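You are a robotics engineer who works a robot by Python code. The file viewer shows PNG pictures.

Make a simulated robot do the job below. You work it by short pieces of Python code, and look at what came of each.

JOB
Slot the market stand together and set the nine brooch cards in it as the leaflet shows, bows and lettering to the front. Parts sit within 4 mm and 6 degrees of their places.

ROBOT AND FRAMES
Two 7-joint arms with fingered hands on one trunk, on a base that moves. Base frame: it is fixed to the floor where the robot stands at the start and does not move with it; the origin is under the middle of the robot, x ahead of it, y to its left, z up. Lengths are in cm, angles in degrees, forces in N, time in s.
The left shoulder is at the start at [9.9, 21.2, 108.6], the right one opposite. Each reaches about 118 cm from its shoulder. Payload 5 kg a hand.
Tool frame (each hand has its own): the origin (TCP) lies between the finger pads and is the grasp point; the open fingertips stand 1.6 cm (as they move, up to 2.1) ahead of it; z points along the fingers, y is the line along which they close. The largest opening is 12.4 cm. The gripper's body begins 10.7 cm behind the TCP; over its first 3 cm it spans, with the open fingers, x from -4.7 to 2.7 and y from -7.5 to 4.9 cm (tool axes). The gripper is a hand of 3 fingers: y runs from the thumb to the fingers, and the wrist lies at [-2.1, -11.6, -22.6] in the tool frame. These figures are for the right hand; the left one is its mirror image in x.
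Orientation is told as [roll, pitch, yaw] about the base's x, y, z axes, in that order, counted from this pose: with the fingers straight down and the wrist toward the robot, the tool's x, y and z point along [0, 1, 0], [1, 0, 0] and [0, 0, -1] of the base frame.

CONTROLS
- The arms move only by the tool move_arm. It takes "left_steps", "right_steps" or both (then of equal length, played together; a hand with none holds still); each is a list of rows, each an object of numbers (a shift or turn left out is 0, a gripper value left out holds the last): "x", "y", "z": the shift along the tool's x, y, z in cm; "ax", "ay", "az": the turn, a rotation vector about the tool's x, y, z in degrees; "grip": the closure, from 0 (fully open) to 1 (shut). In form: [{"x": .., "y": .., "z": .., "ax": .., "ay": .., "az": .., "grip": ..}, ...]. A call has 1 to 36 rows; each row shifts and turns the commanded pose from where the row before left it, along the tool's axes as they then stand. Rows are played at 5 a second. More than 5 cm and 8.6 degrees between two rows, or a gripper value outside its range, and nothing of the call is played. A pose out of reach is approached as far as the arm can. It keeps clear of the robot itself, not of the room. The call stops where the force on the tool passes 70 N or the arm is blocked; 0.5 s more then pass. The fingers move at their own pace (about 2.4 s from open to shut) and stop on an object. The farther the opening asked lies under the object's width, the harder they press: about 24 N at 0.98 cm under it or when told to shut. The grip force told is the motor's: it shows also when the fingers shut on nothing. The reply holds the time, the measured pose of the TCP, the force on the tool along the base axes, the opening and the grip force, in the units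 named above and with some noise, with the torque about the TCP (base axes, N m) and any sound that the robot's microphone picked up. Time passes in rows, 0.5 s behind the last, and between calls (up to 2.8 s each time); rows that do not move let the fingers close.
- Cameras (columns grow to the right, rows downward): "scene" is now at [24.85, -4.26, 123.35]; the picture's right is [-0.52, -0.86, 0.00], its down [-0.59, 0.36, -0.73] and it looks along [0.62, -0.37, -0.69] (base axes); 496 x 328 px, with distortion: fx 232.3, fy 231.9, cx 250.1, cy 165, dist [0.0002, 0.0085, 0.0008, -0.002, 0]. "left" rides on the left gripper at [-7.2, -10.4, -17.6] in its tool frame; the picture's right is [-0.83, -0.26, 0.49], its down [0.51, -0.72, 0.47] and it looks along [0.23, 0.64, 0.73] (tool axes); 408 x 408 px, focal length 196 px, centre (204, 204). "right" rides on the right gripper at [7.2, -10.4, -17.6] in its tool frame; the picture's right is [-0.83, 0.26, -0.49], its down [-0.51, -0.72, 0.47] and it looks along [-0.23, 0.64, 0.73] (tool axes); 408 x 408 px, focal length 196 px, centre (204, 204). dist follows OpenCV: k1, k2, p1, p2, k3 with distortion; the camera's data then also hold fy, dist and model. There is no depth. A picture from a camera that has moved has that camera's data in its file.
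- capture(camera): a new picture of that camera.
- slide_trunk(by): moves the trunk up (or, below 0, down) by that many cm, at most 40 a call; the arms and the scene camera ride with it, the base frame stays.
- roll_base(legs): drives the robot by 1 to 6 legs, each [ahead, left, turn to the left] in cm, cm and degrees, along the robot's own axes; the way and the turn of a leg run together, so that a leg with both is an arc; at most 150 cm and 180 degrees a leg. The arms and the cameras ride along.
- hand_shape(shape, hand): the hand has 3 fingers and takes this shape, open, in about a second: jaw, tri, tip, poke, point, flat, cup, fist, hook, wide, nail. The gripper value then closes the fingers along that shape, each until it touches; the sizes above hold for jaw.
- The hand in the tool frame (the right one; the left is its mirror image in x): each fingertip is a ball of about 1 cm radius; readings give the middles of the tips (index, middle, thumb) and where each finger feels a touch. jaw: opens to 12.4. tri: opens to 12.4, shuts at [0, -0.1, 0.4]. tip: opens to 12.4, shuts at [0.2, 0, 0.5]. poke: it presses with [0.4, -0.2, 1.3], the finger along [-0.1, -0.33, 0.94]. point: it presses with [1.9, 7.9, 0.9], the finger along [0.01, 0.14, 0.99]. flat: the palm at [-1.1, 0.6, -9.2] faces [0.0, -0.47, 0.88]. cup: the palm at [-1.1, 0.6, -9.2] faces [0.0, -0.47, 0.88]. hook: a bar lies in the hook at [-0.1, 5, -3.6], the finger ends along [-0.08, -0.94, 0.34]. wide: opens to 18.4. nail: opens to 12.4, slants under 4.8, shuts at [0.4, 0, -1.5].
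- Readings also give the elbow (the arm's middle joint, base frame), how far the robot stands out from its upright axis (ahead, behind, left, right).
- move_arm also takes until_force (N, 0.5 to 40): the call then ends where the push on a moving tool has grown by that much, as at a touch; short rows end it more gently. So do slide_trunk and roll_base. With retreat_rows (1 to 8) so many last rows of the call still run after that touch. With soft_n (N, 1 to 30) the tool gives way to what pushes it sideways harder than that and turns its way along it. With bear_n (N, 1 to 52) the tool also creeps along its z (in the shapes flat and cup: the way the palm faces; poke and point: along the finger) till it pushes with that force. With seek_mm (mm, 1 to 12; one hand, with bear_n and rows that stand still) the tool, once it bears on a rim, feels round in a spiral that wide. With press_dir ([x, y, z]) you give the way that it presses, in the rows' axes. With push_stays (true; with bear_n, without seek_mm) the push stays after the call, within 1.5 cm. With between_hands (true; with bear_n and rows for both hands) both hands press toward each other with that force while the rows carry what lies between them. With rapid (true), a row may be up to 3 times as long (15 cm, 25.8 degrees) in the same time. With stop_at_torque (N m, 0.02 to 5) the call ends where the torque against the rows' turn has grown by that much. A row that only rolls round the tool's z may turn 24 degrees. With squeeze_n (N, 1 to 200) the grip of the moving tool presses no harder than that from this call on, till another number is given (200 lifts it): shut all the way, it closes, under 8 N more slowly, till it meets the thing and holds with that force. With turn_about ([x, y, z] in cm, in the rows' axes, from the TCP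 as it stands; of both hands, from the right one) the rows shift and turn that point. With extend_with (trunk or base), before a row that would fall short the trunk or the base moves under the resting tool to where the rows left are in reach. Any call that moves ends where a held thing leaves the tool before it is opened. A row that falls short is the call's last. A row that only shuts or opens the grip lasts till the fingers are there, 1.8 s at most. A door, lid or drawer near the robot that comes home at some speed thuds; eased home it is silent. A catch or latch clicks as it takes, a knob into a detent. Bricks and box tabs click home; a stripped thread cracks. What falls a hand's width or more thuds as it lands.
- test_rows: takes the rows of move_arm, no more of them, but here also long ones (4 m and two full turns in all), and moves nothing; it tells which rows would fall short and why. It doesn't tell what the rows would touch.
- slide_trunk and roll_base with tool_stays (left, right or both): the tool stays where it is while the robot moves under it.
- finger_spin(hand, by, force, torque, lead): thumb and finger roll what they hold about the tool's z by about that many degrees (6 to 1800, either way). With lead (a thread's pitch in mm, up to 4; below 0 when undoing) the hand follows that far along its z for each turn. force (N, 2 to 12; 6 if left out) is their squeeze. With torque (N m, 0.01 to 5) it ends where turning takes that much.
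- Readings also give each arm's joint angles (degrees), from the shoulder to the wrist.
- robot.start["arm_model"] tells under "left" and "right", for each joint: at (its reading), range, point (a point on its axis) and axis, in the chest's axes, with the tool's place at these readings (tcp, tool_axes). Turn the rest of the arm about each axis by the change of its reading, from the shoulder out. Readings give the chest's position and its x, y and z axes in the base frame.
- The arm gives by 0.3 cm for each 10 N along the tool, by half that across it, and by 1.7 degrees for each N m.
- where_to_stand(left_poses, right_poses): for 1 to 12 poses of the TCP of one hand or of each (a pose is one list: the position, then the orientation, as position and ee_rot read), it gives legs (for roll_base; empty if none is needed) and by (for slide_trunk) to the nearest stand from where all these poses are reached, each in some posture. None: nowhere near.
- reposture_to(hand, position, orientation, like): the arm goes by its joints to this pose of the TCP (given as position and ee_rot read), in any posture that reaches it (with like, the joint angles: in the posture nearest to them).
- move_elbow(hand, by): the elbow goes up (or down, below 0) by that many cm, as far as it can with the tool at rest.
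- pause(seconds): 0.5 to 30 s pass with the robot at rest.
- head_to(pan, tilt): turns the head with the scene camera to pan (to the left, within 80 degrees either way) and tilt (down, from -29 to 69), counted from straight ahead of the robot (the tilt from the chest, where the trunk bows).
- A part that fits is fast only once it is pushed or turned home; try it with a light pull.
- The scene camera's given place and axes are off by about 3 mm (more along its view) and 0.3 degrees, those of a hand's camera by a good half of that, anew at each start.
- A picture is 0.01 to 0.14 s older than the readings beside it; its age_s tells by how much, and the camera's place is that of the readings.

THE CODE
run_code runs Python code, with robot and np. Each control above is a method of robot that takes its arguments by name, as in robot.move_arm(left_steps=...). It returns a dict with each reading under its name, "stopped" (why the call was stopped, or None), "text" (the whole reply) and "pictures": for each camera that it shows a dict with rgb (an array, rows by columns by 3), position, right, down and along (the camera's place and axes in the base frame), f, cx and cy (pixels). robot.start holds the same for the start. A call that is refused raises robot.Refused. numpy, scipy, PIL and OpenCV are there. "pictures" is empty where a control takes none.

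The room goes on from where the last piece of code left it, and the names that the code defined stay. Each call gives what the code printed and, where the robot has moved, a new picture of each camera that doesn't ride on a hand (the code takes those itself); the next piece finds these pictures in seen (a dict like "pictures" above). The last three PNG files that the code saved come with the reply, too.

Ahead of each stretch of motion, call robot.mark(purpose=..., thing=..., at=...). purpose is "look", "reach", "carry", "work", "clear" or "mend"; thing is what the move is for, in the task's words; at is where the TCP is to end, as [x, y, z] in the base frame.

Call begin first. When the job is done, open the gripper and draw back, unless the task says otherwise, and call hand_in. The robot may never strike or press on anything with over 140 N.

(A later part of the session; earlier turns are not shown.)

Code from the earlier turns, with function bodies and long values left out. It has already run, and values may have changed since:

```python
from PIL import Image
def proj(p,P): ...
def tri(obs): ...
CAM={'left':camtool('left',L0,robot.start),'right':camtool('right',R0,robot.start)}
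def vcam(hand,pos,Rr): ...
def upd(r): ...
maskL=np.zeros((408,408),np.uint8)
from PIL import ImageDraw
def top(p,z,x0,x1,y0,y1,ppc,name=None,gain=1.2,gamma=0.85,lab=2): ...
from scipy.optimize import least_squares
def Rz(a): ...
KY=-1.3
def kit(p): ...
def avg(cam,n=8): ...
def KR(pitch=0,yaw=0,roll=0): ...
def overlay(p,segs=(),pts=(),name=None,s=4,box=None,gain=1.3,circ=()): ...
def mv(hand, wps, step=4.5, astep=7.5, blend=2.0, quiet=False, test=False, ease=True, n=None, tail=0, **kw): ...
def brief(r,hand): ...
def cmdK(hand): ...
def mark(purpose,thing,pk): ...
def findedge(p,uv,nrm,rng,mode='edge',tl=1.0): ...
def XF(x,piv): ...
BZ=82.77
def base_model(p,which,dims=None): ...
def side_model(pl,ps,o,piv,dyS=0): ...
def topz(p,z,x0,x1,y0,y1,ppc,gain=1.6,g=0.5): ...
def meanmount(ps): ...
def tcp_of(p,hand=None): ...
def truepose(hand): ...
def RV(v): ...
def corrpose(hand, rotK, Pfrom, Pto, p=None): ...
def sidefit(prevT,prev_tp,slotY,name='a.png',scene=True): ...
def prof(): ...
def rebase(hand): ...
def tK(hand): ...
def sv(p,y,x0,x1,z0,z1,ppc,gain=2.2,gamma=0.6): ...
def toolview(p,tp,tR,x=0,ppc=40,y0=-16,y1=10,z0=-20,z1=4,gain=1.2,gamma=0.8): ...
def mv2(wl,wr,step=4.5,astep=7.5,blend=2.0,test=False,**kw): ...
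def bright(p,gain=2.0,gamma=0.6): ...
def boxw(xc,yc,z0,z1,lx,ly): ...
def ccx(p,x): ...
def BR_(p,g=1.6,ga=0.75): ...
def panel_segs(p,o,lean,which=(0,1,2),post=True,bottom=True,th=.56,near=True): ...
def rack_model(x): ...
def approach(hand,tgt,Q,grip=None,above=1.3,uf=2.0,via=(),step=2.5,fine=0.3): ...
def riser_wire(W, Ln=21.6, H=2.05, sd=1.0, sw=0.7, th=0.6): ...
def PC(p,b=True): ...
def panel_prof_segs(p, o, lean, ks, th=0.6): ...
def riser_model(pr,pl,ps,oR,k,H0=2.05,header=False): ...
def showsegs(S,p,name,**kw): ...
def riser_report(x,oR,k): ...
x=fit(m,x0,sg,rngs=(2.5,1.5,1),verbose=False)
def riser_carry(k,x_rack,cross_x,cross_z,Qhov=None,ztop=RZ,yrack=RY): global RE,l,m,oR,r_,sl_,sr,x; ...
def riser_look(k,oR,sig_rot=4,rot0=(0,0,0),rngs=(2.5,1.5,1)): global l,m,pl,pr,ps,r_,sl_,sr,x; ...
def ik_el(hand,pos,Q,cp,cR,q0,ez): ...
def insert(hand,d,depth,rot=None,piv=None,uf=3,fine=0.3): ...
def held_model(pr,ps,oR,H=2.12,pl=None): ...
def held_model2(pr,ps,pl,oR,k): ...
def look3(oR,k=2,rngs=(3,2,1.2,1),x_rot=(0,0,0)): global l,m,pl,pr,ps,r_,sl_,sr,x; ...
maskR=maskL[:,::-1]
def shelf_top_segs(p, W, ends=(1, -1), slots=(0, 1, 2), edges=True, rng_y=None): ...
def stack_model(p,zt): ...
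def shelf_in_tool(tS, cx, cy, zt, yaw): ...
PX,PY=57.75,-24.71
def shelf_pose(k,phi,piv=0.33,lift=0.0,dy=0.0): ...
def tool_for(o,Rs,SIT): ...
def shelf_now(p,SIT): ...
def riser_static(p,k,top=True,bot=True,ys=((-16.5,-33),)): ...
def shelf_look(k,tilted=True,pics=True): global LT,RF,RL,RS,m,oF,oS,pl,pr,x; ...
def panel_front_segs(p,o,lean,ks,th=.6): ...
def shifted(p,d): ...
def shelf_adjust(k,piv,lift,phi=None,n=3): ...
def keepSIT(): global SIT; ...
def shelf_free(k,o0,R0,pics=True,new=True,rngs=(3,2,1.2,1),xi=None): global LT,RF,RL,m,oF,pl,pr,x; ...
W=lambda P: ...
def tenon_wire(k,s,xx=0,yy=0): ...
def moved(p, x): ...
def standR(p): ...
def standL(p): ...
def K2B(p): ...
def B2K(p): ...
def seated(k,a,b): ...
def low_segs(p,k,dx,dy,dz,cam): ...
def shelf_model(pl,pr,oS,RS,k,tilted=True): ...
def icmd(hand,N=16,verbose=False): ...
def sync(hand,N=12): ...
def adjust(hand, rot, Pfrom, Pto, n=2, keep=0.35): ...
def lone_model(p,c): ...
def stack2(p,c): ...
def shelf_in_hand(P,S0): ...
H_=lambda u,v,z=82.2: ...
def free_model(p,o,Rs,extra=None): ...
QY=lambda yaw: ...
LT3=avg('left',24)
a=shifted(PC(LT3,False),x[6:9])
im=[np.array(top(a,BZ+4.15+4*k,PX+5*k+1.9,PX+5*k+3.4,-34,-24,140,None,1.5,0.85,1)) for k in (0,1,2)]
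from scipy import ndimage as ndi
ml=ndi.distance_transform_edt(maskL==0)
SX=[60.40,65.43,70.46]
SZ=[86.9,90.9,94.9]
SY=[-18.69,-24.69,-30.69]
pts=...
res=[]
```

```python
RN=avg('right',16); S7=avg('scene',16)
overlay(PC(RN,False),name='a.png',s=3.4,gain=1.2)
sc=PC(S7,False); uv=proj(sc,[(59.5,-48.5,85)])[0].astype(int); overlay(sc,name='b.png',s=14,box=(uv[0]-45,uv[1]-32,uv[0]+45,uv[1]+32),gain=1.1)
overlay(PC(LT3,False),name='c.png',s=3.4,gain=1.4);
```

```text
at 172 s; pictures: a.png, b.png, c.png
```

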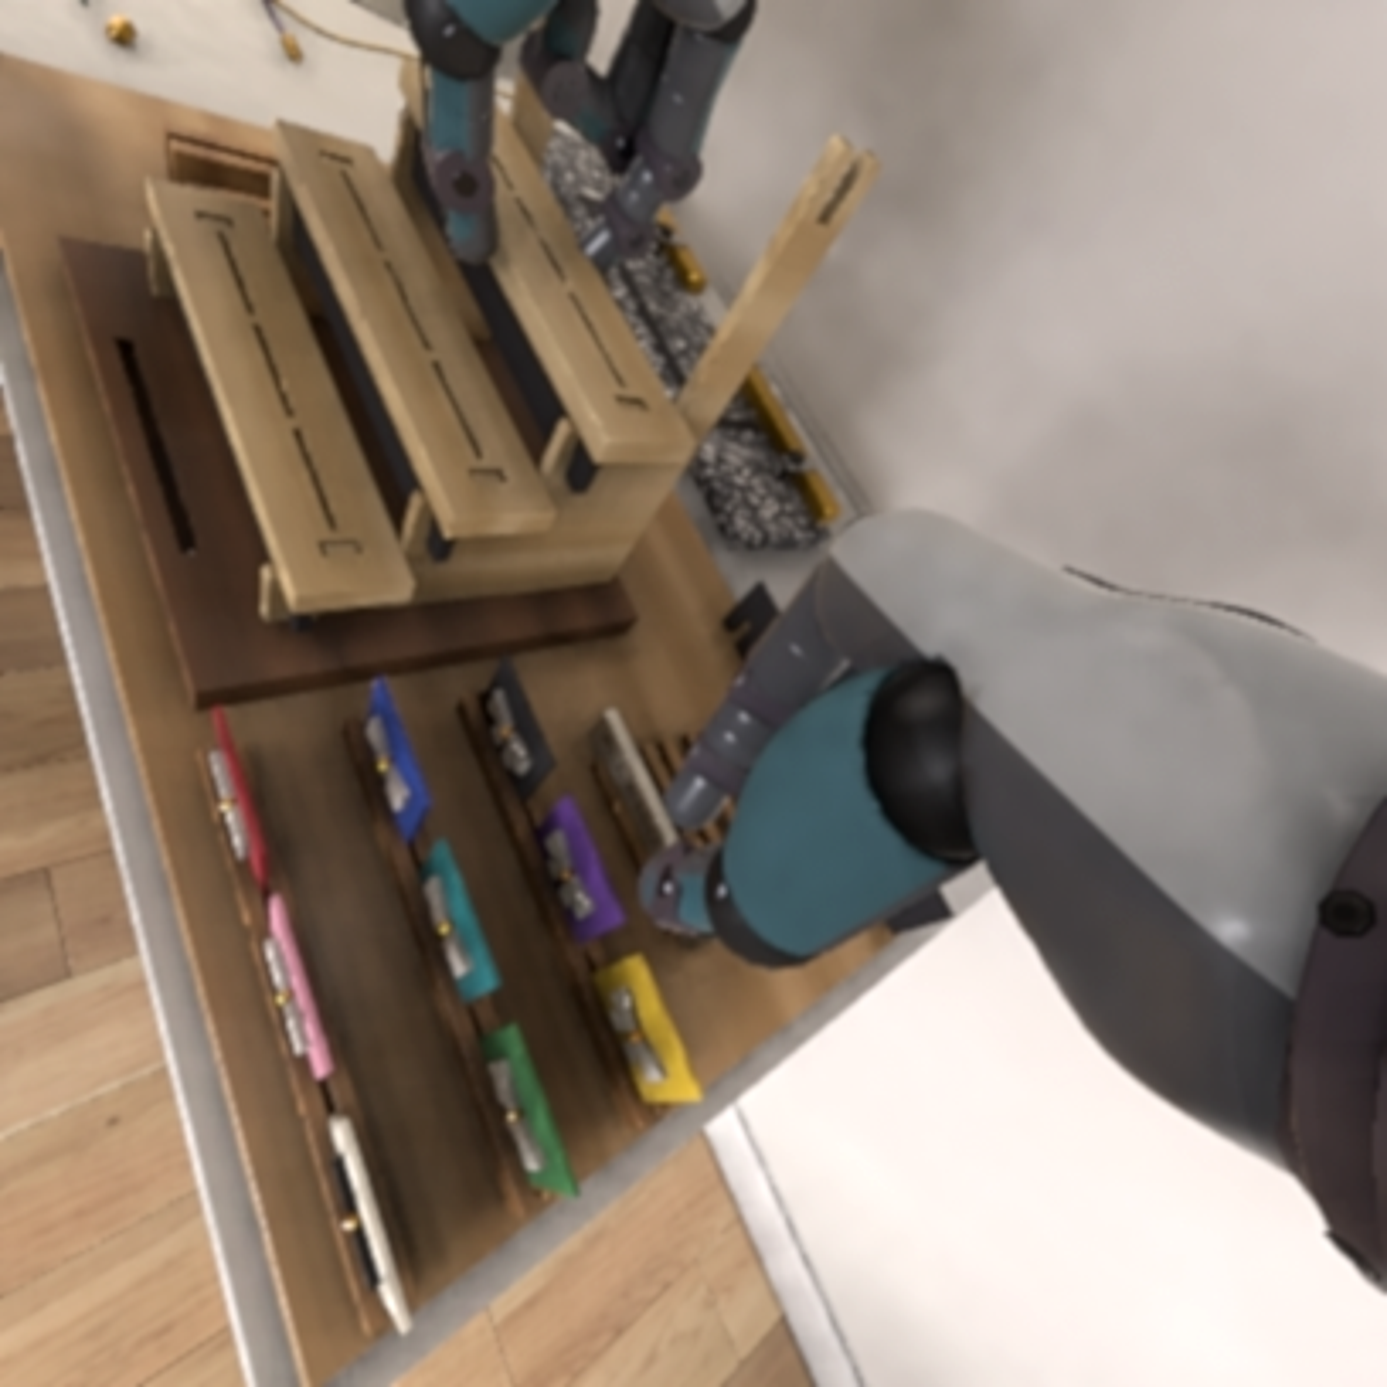

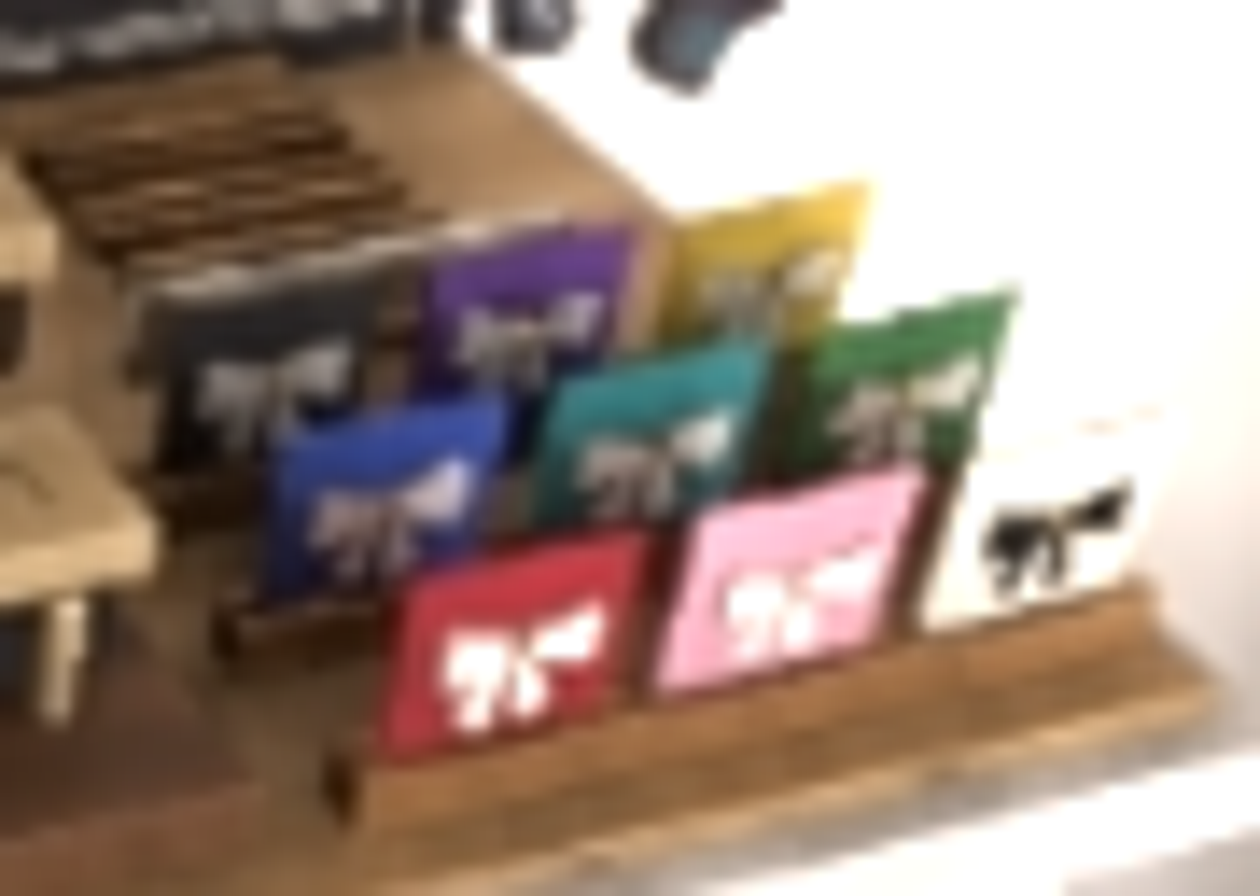

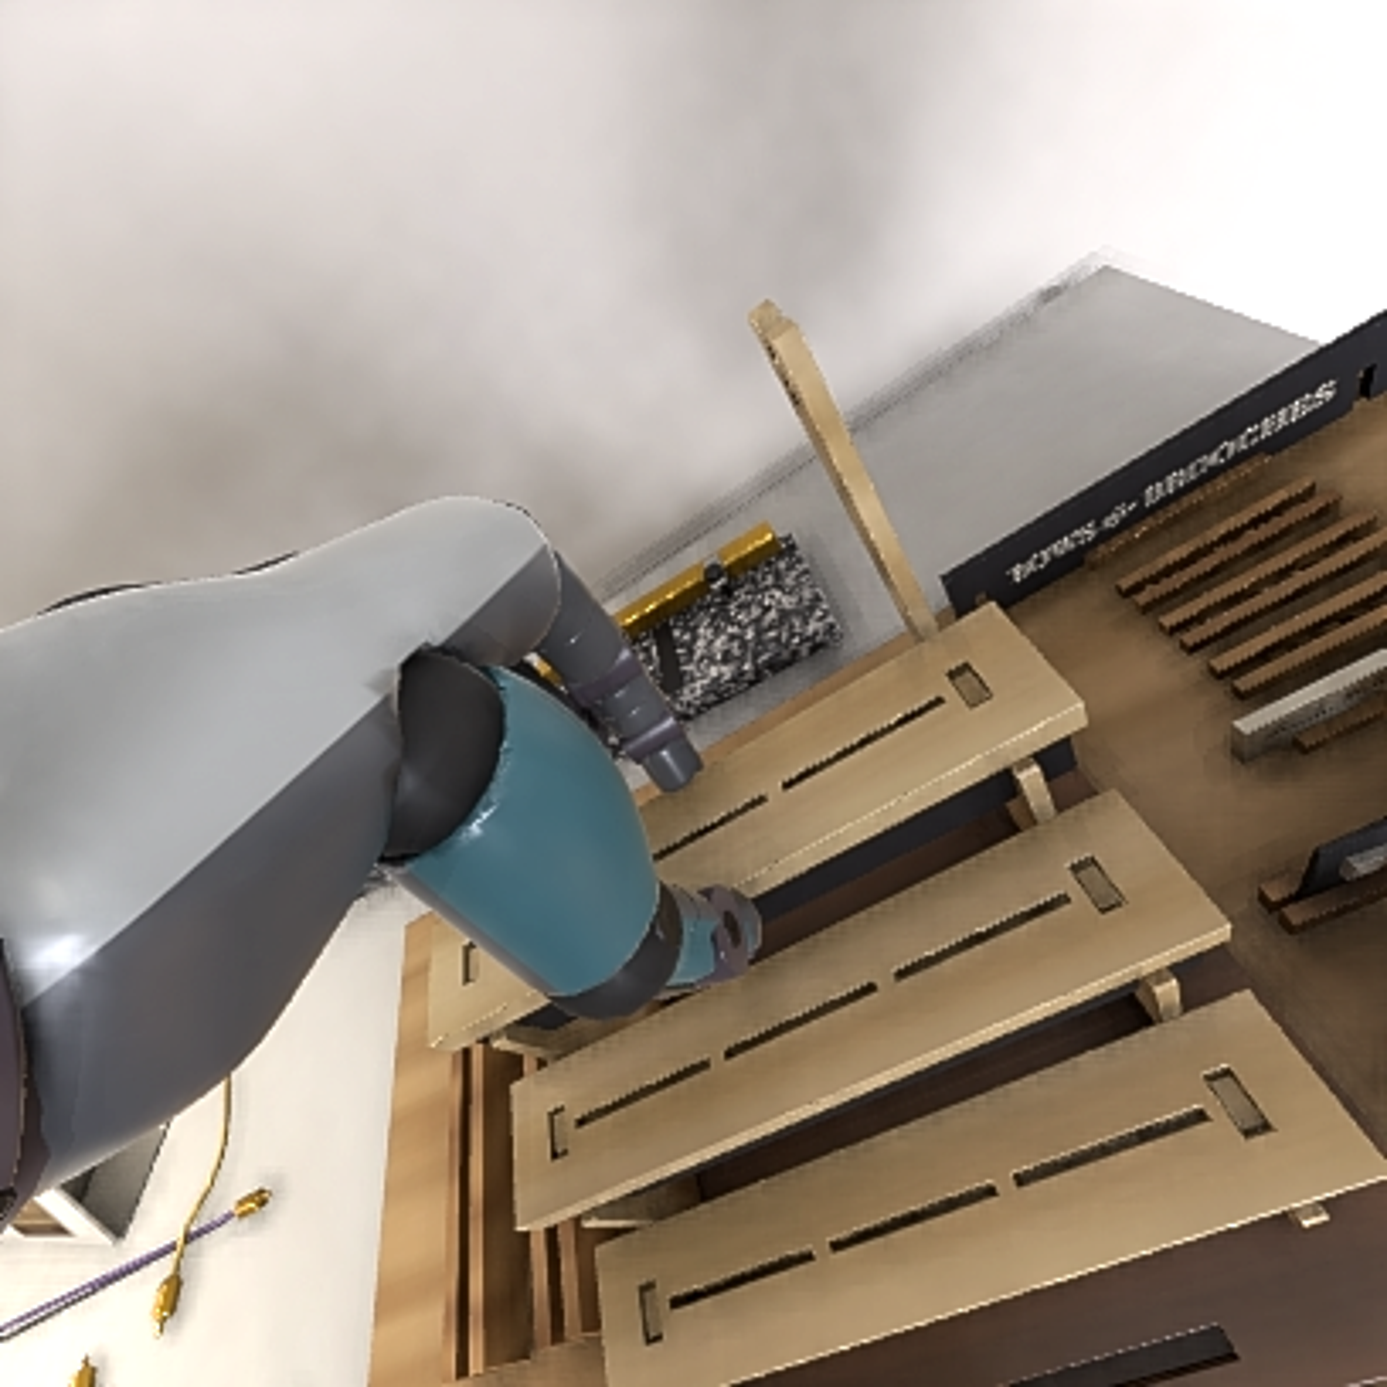

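```python
xr=x[9:12].copy(); b=shifted(PC(RN,False),xr); uvS=proj(sc,[(59.5,-48.5,85)])[0].astype(int)-[45,32]
RNc=dict(red=((218,707),(268,885)),pink=((276,895),(328,1075)),cream=((342,1117),(408,1328)),blue=((381,676),(431,806)),teal=((443,838),(499,985)),green=((514,1021),(578,1192)),black=((506,656),(554,766)),purple=((567,796),(624,922)),yellow=((640,954),(699,1099)))
SNc=dict(red=((403,575),(643,530)),pink=((698,510),(922,465)),cream=((965,462),(1180,412)),blue=((275,440),(510,395)),teal=((555,378),(772,338)),green=((825,330),(1020,285)),black=((150,305),(385,272)),purple=((432,262),(637,222)),yellow=((678,225),(872,180)))
for k in RNc:
    P=[]
    for i in range(2):
        u1=np.array(RNc[k][i])/3.4-.5; u2=np.array(SNc[k][i])/14-.5+uvS
        t=tri([(b,*u1),(sc,*u2)]); P.append(t[0] if isinstance(t,tuple) else t)
    print(k,P[0].round(2),P[1].round(2),'w',np.linalg.norm(P[0]-P[1]).round(2))
```

```text
red [ 55.16 -39.99  86.93] [ 55.26 -45.82  86.45] w 5.85
pink [ 55.1  -46.54  87.06] [ 55.03 -51.81  87.02] w 5.27
cream [ 55.08 -52.96  86.8 ] [ 55.08 -58.26  86.89] w 5.3
blue [ 60.17 -39.91  86.84] [ 60.09 -45.32  86.9 ] w 5.41
teal [ 60.14 -46.51  86.99] [ 60.07 -51.76  87.  ] w 5.25
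green [ 60.04 -53.01  87.  ] [ 60.05 -58.15  87.07] w 5.14
black [ 65.34 -39.83  86.81] [ 64.99 -45.23  87.01] w 5.42
purple [ 65.05 -46.5   86.95] [ 65.04 -51.75  87.02] w 5.25
yellow [ 65.29 -53.07  86.57] [ 65.02 -58.16  86.92] w 5.11
at 172 s; pictures: none, as the robot has not moved
```

```python
CARD=dict(red=(55.08,-42.62),pink=(55.07,-49.15),cream=(55.08,-55.6),blue=(60.1,-42.62),teal=(60.1,-49.13),green=(60.05,-55.6),black=(65.08,-42.58),purple=(65.05,-49.12),yellow=(65.08,-55.6)); CZ=86.95
PT=np.array([0.14,-0.05,0.44]); QC=KR(-4.5,-11,-8)
def tcp_for(P,Q,pt=None): return np.array(P,float)-Rz(-KY)@Q@(PT if pt is None else pt)
mark('clear','shelf',(75.6,-5.9,92.4))
r=upd(robot.move_arm(left_steps=[{'grip':0.58}])); brief(r,'left')
sync('left'); sync('right'); c0,Qc=cmdK('left'); QLP=KR(0,-60,-15)
g=tcp_for((*CARD['teal'],CZ-0.65),QC); print(g.round(2))
wl=[(c0+[0,0,2.4],Qc),((66.3,-23.3,99.3),KR(-3,-3,-1),0.75),((65,-14,99),KR(-2,-17,-5),0.9),((68,-6.3,96),KR(0,-45,-11),0.9),((75.6,-5.9,92.4),QLP,0.9)]
wr=[((61.5,-49.5,91),KR(-3,5,-5),0.87),(g+[0,0,2.1],QC,0.87)]
mv2(wl,wr,step=3.6,astep=7,test=True)
mark('reach','teal brooch card',g+[0,0,2.1])
r=mv2(wl,wr,step=3.6,astep=7)
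LP=avg('left',12); RC1=avg('right',8); overlay(PC(LP,False),name='a.png',s=3.2,gain=1.2)
def card_wire(c,w=5.28,h=5.85,Rr=np.eye(3)):
    return [np.array([(0,w/2,-h),(0,w/2,0),(0,-w/2,0),(0,-w/2,-h),(0,w/2,-h)])@Rr.T+np.array(c)]
overlay(PC(RC1,False),sum([card_wire((*CARD[k],CZ)) for k in CARD],[]),name='b.png',s=4,box=(20,130,320,408),gain=1.2); print(r['right_joint angles'],r['left_joint angles'])
```

```text
left K [ 70.48 -24.52  95.26] rot [0.4, -4.5, -1.3] F [-0.1, 0.3, 0.0] M [0.0, 0.01, 0.0] gap 5.14 gf 0.0 t 173.8 stop None []
[ 60.09 -49.21  86.76]
13 every row is in reach
left fingertips at the last pose, as now bent (base frame): [[77.9, -9.3, 92.7], [77.1, -3.6, 97.7], [74.4, -3.1, 91.1]]
right fingertips at the last pose, as now bent (base frame): [[61.2, -49.2, 88.5], [58.6, -49.5, 94.6], [58.2, -48.8, 88.3]]
left K [75.57 -5.83 92.4 ] rot [-7.7, -13.2, -60.6] F [0.5, -0.7, 0.2] M [-0.02, 0.02, 0.02] gap 1.32 gf 0.2 t 176.9 stop None []
right K [ 59.9  -49.21  88.75] rot [-7.2, -6.2, -11.4] F [0.1, 0.0, -0.3] M [0.02, -0.01, 0.02] gap 1.52 gf 0.0 t 176.9 stop None []
[-37.8, 101.8, 73.0, 119.7, 52.0, -68.3, 59.3] [113.3, 31.0, -66.7, 79.5, 98.0, -57.9, -18.1]
at 177 s; pictures: scene, a.png, b.png
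```

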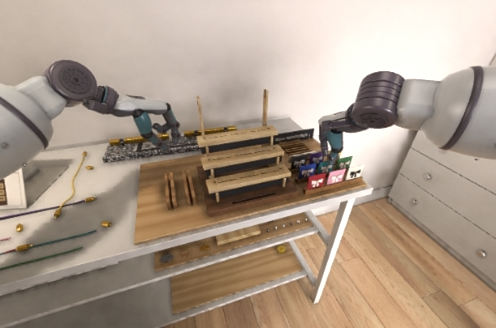

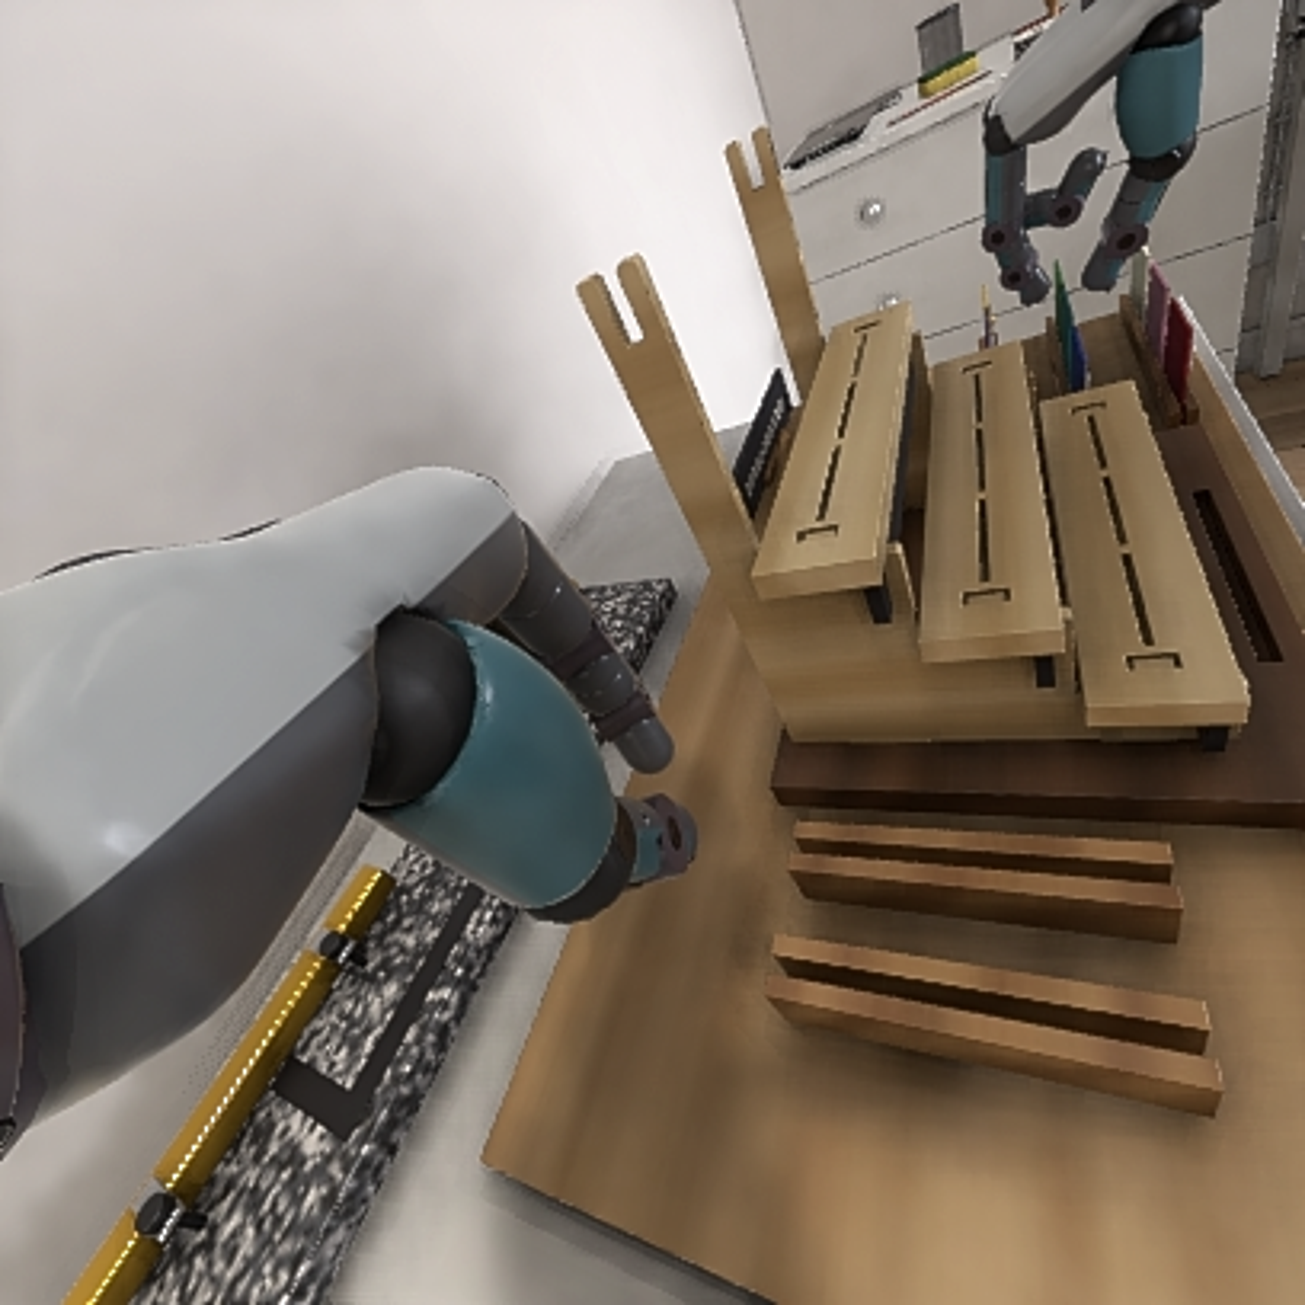

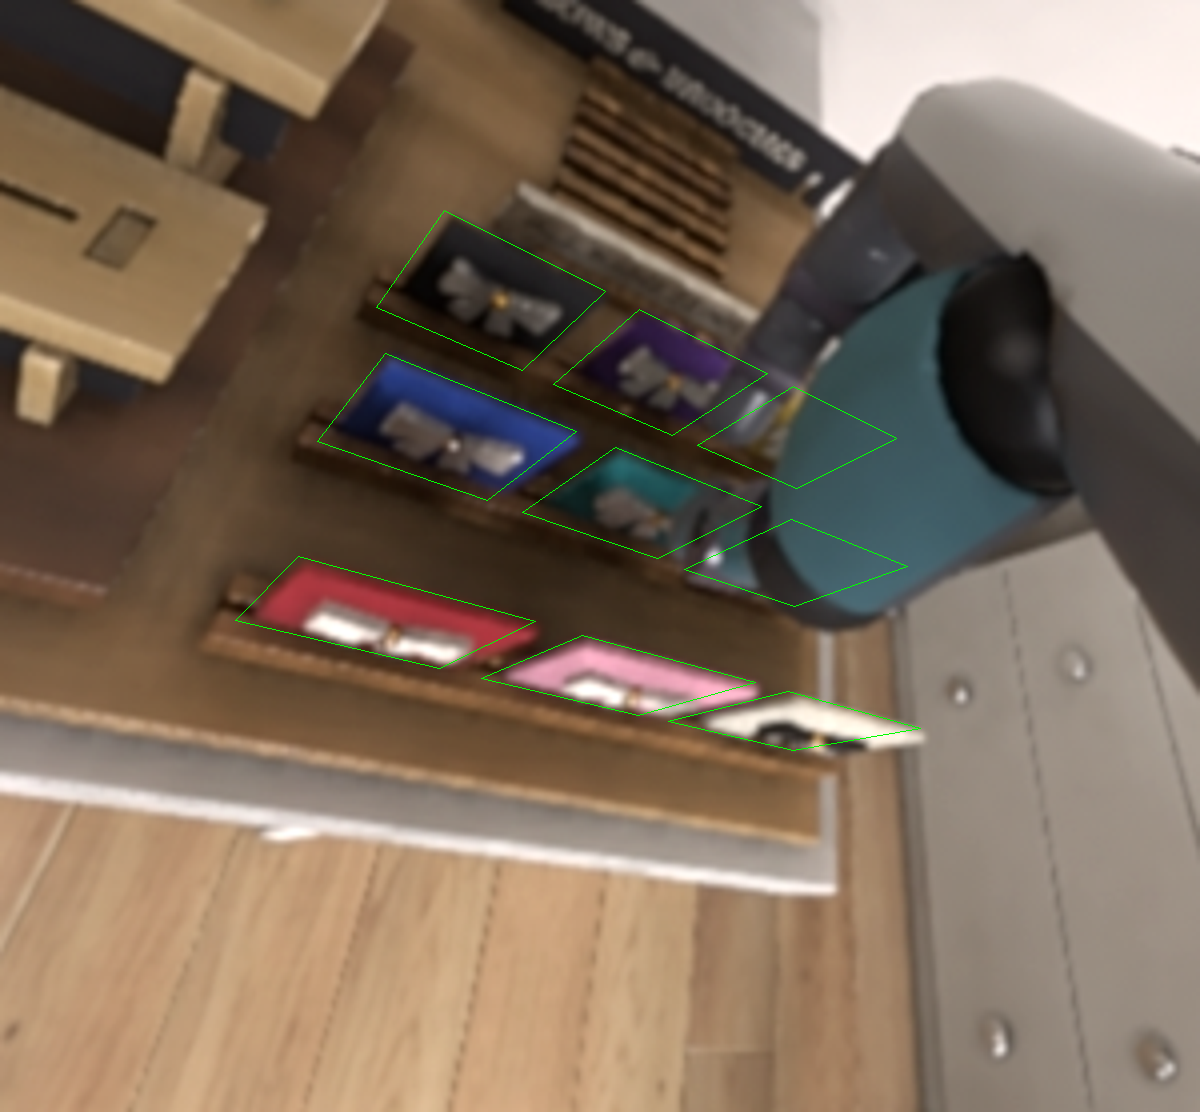

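```python
g=tcp_for((CARD['teal'][0]-0.05,CARD['teal'][1]-0.15,CZ-0.65),QC)
mark('reach','teal brooch card',g)
r=mv('right',[(g,QC)],step=0.8,until_force=3)
r=upd(robot.move_arm(right_steps=[{'grip':1.0}])); brief(r,'right'); print(r['right_fingertips'],tK('right').round(2))
LP=avg('left',12); RC2=avg('right',8); overlay(PC(LP,False),name='a.png',s=12,box=(290,30,390,140),gain=1.2); overlay(PC(RC2,False),card_wire((*CARD['teal'],CZ)),name='b.png',s=9,box=(120,190,260,310),gain=1.4);
```

```text
right K [ 60.03 -49.36  86.72] rot [-7.2, -6.2, -11.4] F [-0.3, 0.1, -0.5] M [0.02, -0.02, 0.01] gap 1.52 gf 0.0 t 178.4 stop None []
right K [ 60.06 -49.36  86.68] rot [-7.2, -6.2, -11.4] F [0.3, -0.5, -0.4] M [0.02, 0.0, -0.01] gap 0.03 gf 24.3 t 180.0 stop None ['right_touch: [[0.29, 0.23, 0.4], -, [0.01, -0.01, 0.28]]']
[[0.31, 0.96, 0.51], [-1.25, -0.47, -6.38], [-0.05, -0.77, 0.25]] [ 60.01 -49.43  86.88]
at 180 s; pictures: scene, a.png, b.png
```

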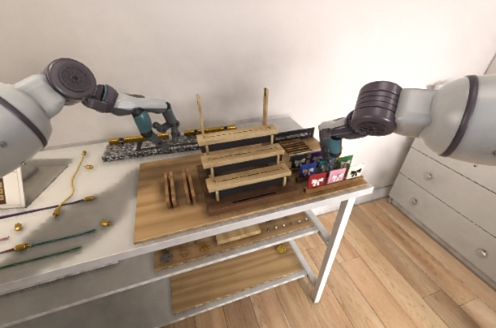

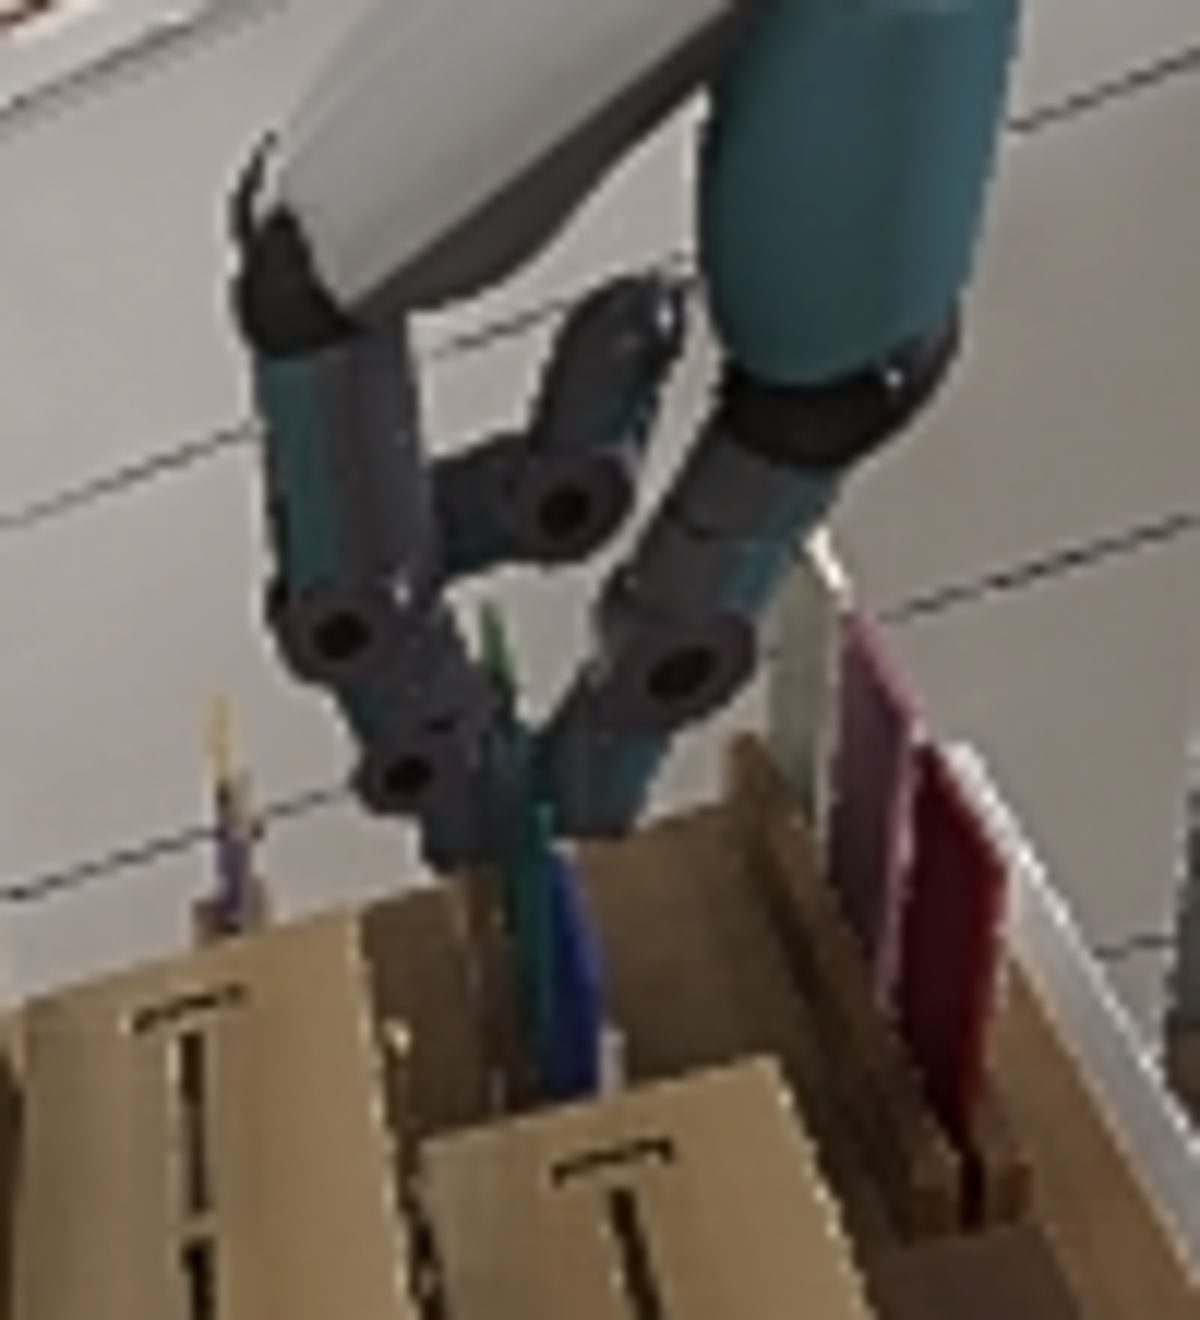

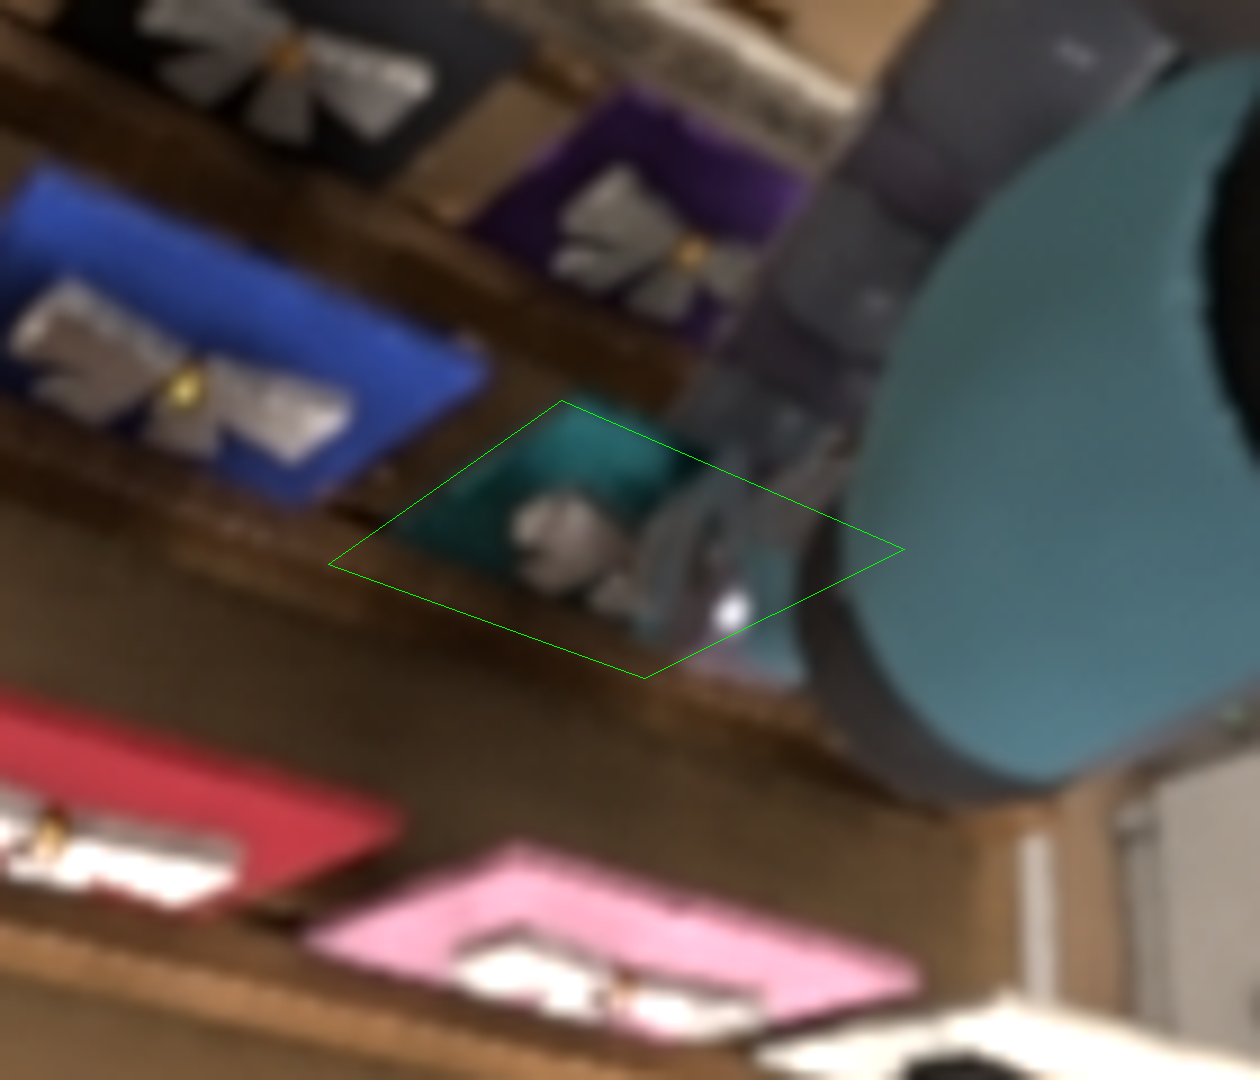

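```python
def occluded(p,P,occ):
    c=p['position']; d=P-c
    for o in occ:
        if o[0]=='box':
            _,cen,Rr,h=o; a=Rr.T@(c-cen); dd=Rr.T@d; dd=np.where(abs(dd)<1e-9,1e-9,dd); t1=(-h-a)/dd; t2=(h-a)/dd
            tn=np.minimum(t1,t2).max(); tf=np.maximum(t1,t2).min()
            if tn<tf and 0<tn<1-0.35/np.linalg.norm(d): return True
        else:
            _,cen,rad=o; t=np.clip((cen-c)@d/(d@d),0,1)
            if np.linalg.norm(c+t*d-cen)<rad and t<0.999: return True
    return False
def fit2(model,x0,sig,rngs=(3,2,1.2,1.0),spacing=2.0,gmin=3,verbose=True,xi=None,inset=1.2):
    # segments: dict(p,A,B,mode,occ,w)
    x0=np.array(x0,float); sig=np.array(sig,float); x=x0.copy() if xi is None else np.array(xi,float)
    for rng_ in rngs:
        M=[]
        for si,sg in enumerate(model(x)):
            p,A,B=sg['p'],np.array(sg['A']),np.array(sg['B']); a,b=proj(p,[A,B]); Ln=np.linalg.norm(b-a)
            if Ln<1.0: continue
            nrm=np.array([-(b-a)[1],(b-a)[0]])/Ln; k=max(1,int((Ln-2*inset)/sg.get('sp',spacing))+1)
            for s in ([0.5] if k==1 else np.linspace(inset/Ln,1-inset/Ln,k)):
                P=A*(1-s)+B*s; uv=proj(p,P)[0]; H,W=p['rgb'].shape[:2]
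                if not(4<uv[0]<W-5 and 4<uv[1]<H-5): continue
                if p.get('mask') is not None and p['mask'][int(uv[1]),int(uv[0])]: continue
                if occluded(p,P,sg.get('occ',())): continue
                pp=p if sg.get('img') is None else dict(p,_f=sg['img'])
                t,g=findedge(pp,uv,nrm,min(rng_,sg.get('rmax',9)),sg.get('mode','edge'),tl=1.0 if Ln>5 else 0.3)
                if t is not None and g>gmin: M.append((si,s,uv+t*nrm,nrm,min(1,g/15)*sg.get('w',1)))
        SI=np.array([m[0] for m in M]); SS=np.array([m[1] for m in M]); UV=np.array([m[2] for m in M]); NN=np.array([m[3] for m in M]); WW=np.array([m[4] for m in M])
        grp=[(si,SI==si) for si in np.unique(SI)]
        def res(x):
            sg=model(x); out=np.zeros(len(M))
            for si,k in grp:
                q=sg[si]; P=np.array(q['A'])*(1-SS[k,None])+np.array(q['B'])*SS[k,None]; out[k]=((proj(q['p'],P)-UV[k])*NN[k]).sum(1)
            return out
        def f(x):
            e=res(x)/0.4; return np.r_[e*np.sqrt(np.log1p(e*e+1e-12)/(e*e+1e-12))*WW,(x-x0)/sig]
        s=least_squares(f,x,x_scale=sig,max_nfev=12); x=s.x
    e=res(x); fit2.sd=np.sqrt(np.diag(np.linalg.inv(s.jac.T@s.jac)))
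    if verbose: print('n',len(M),'mad',np.median(np.abs(e)).round(2),'x',x.round(2))
    fit2.M=M; fit2.e=e; fit2.SI=SI; fit2.S=model(x); return x
def showfit(p,name,box,s=8,gain=1.2,wires=()):
    S=fit2.S; q=[g['p'] for g in S if g['p']['rgb'] is p['rgb']][0]
    I=Image.fromarray(overlay(q,list(wires),s=s,box=box,gain=gain)); d=ImageDraw.Draw(I)
    for m_,e in zip(fit2.M,fit2.e):
        if S[m_[0]]['p']['rgb'] is p['rgb']:
            u,v=(m_[2]-box[:2]+.5)*s; d.ellipse([u-1.5,v-1.5,u+1.5,v+1.5],fill=(0,255,0) if abs(e)<.5 else (255,0,0))
    if name: I.save(name)
    return np.array(I)
def camadj(p,d):
    # true camera = reported + shift d[:3], turned by d[3:6] about the stand's middle
    q=dict(p); q.setdefault('pos0',np.array(p['position'])); Rr=RV(d[3:6]); c=np.array([65.4,-24.7,91.]); q['position']=c+Rr@(p['position']-c)+d[:3]
    for k in ('right','down','along'): q[k]=Rr@p[k]
    return q
SH=np.array([[60.40,-24.70,86.92,0],[65.43,-24.70,90.92,0],[70.46,-24.70,94.92,0]])
def shelf_boxes(SH): return [('box',np.array([a[0],a[1],a[2]-.55]),np.eye(3),np.array([2.25,11.5,.55])) for a in SH]+[('box',np.array([73.85,y,94.]),np.eye(3),np.array([1.1,.35,11.6])) for y in (-15.2,-34.2)]
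def shelves_segs(p,SH,occ=(),ks=(0,1,2),skip=(),sp=3):
    S=[]; c=p.get('pos0',p['position']); occ=list(occ)+shelf_boxes(SH)
    for k in ks:
        a=SH[k]; Rr=Rz(a[3]); W=lambda P:np.array(P,float)@Rr.T+a[:3]; h=2.245; e=11.5; add=lambda A,B,mode='edge',**kw:S.append(dict(p=p,A=W(A),B=W(B),mode=mode,occ=occ,sp=sp,**kw))
        for j in range(3):
            if (k,j) in skip: continue
            y=6-6*j; add((0,y-2.5,0),(0,y+2.5,0),'dark')
            if abs(c[1]+24.7)<20:
                for s in (1,-1): add((-.1,y+2.7*s,0),(.1,y+2.7*s,0),rmax=1.5,w=1.5)
        add((h,-e+.2,0),(h,e-.2,0),w=.6)
        add((-h,-e+.2,-1.1 if c[0]<SX[k]-2.25-1.5 else 0),(-h,e-.2,-1.1 if c[0]<SX[k]-2.25-1.5 else 0),w=.6)
        for s in (1,-1):
            near=(c[1]+24.7)*s>12.5
            add((-h+.2,e*s,-1.1 if near else 0),(h-.2,e*s,-1.1 if near else 0))
            if not near or abs(c[1]+24.7)>20: add((-.6,(9.5-.345*np.sign(c[1]+24.7-9.5*s))*1+0 if s>0 else -9.5-.345*np.sign(c[1]+24.7+9.5),0),(.6,(9.5-.345*np.sign(c[1]+24.7-9.5*s)) if s>0 else -9.5-.345*np.sign(c[1]+24.7+9.5),0),rmax=1.0,w=.5)
    return S
def PM(P):
    p=PC(P,False); p['mask']={'left':mL,'right':mR}.get(P['hand']); return p
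mL=ndi.binary_dilation(maskL>0,iterations=2); mR=ndi.binary_dilation(maskR>0,iterations=2)
Image.fromarray(np.hstack([LP['rgb']//(1+mL[...,None]).astype(np.uint8),RC2['rgb']//(1+mR[...,None]).astype(np.uint8)])).resize((1632,816)).save('a.png')
```

```text
at 180 s; pictures: a.png
```

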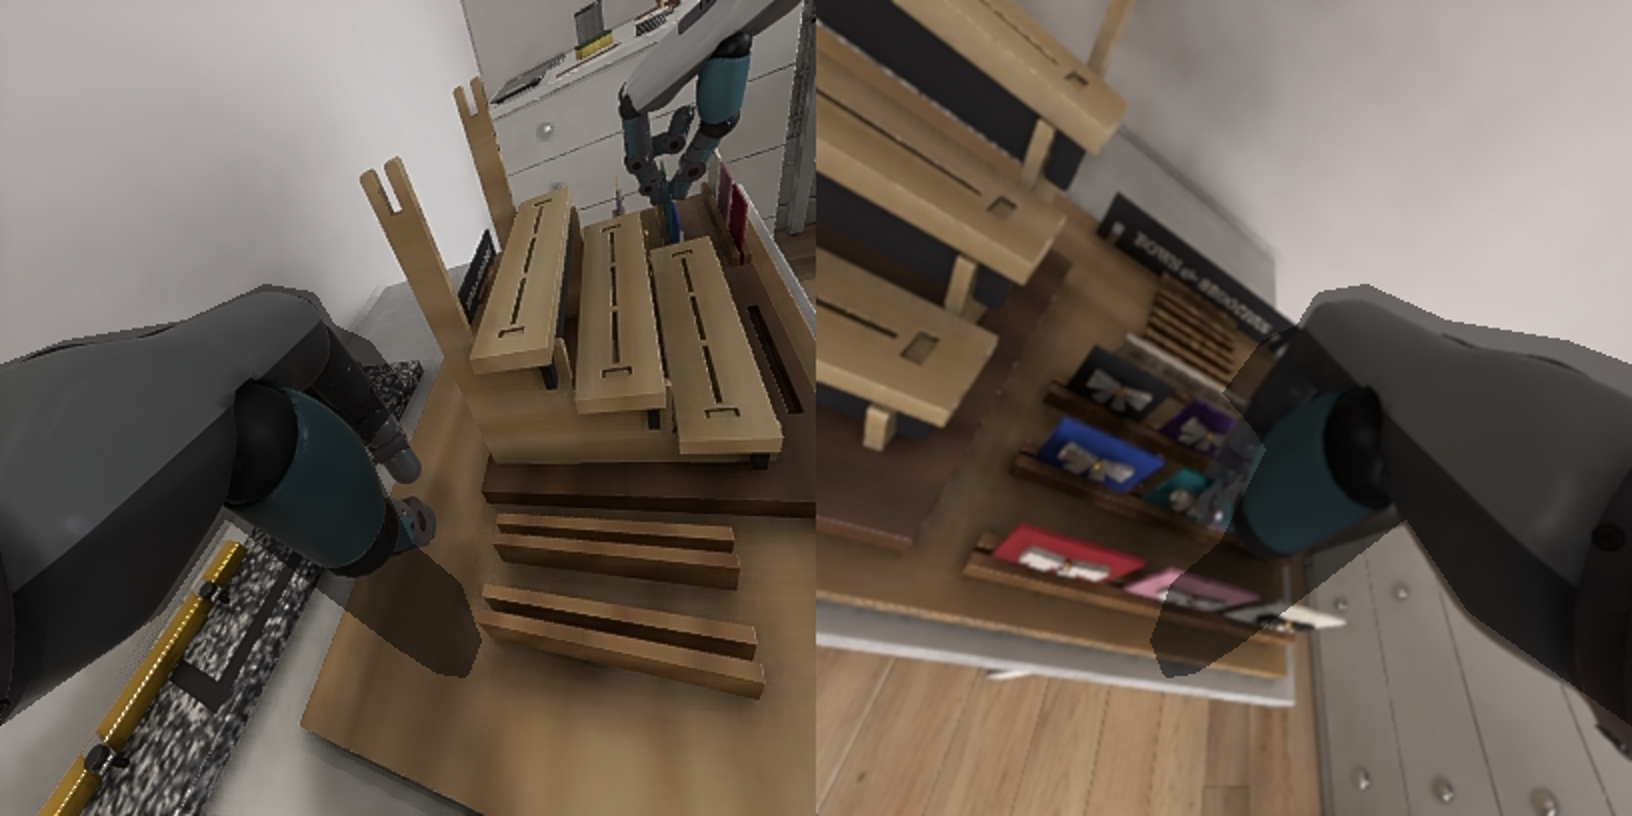

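```python
def polymask(pts):
    I=Image.new('L',(408,408),0); ImageDraw.Draw(I).polygon(pts,fill=1); return ndi.binary_dilation(np.array(I)>0,iterations=2)
mR=polymask([(190.5,260.5),(191,250),(195.5,242),(194,238),(204.5,218),(223,190),(245,160),(262,148),(285,148),(315,165),(408,192),(408,408),(395,388),(318,322),(292,269),(245,286),(225,280),(209,268),(195,264)])
mL=polymask([(0,183),(60,168),(130,144),(160,155),(190,195),(207,225),(203,236),(195,250),(196,260),(222,263),(225,285),(190,296),(160,302),(115,258),(75,312),(0,365)])
views=[PM(LP),PM(LT3),PM(RN)]; views[2]['mask']=None
occs=[[],[],[('sph',np.array([70.4,-24.6,95.2])+d,rr) for d,rr in (((-2.9,0,-.4),1.3),((-4,0,1.5),1.6),((-4.5,0,4),1.6),((2.8,0,-.4),1.3))]]
def m_all(z):
    sh=SH+z[:12].reshape(3,4); S=[]
    for i,p in enumerate(views): S+=shelves_segs(camadj(p,z[12+6*i:18+6*i]),sh,occs[i])
    return S
z0=np.zeros(30); z0[24:27]=[.14,.3,0]
zz=fit2(m_all,z0,np.r_[[.1,.05,.1,.3]*3,[.12,.12,.12,.2,.2,.2]*3],rngs=(2.5,1.5,1),verbose=False)
SH=SH+zz[:12].reshape(3,4); print(SH.round(2)); print(zz[12:].reshape(3,6).round(2),np.median(abs(fit2.e)))
showfit(LP,'a.png',(220,70,408,250),7); showfit(LT3,'b.png',(120,160,408,408),4.5);
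```

```text
[[ 60.4  -24.73  86.88  -0.22]
 [ 65.42 -24.7   90.9    0.27]
 [ 70.44 -24.67  94.94  -0.09]]
[[ 0.07  0.1   0.08  0.19  0.15 -0.04]
 [ 0.02 -0.03 -0.06 -0.02 -0.41  0.08]
 [ 0.1   0.2   0.05  0.02  0.34 -0.12]] 0.16162596580438643
at 180 s; pictures: a.png, b.png
```

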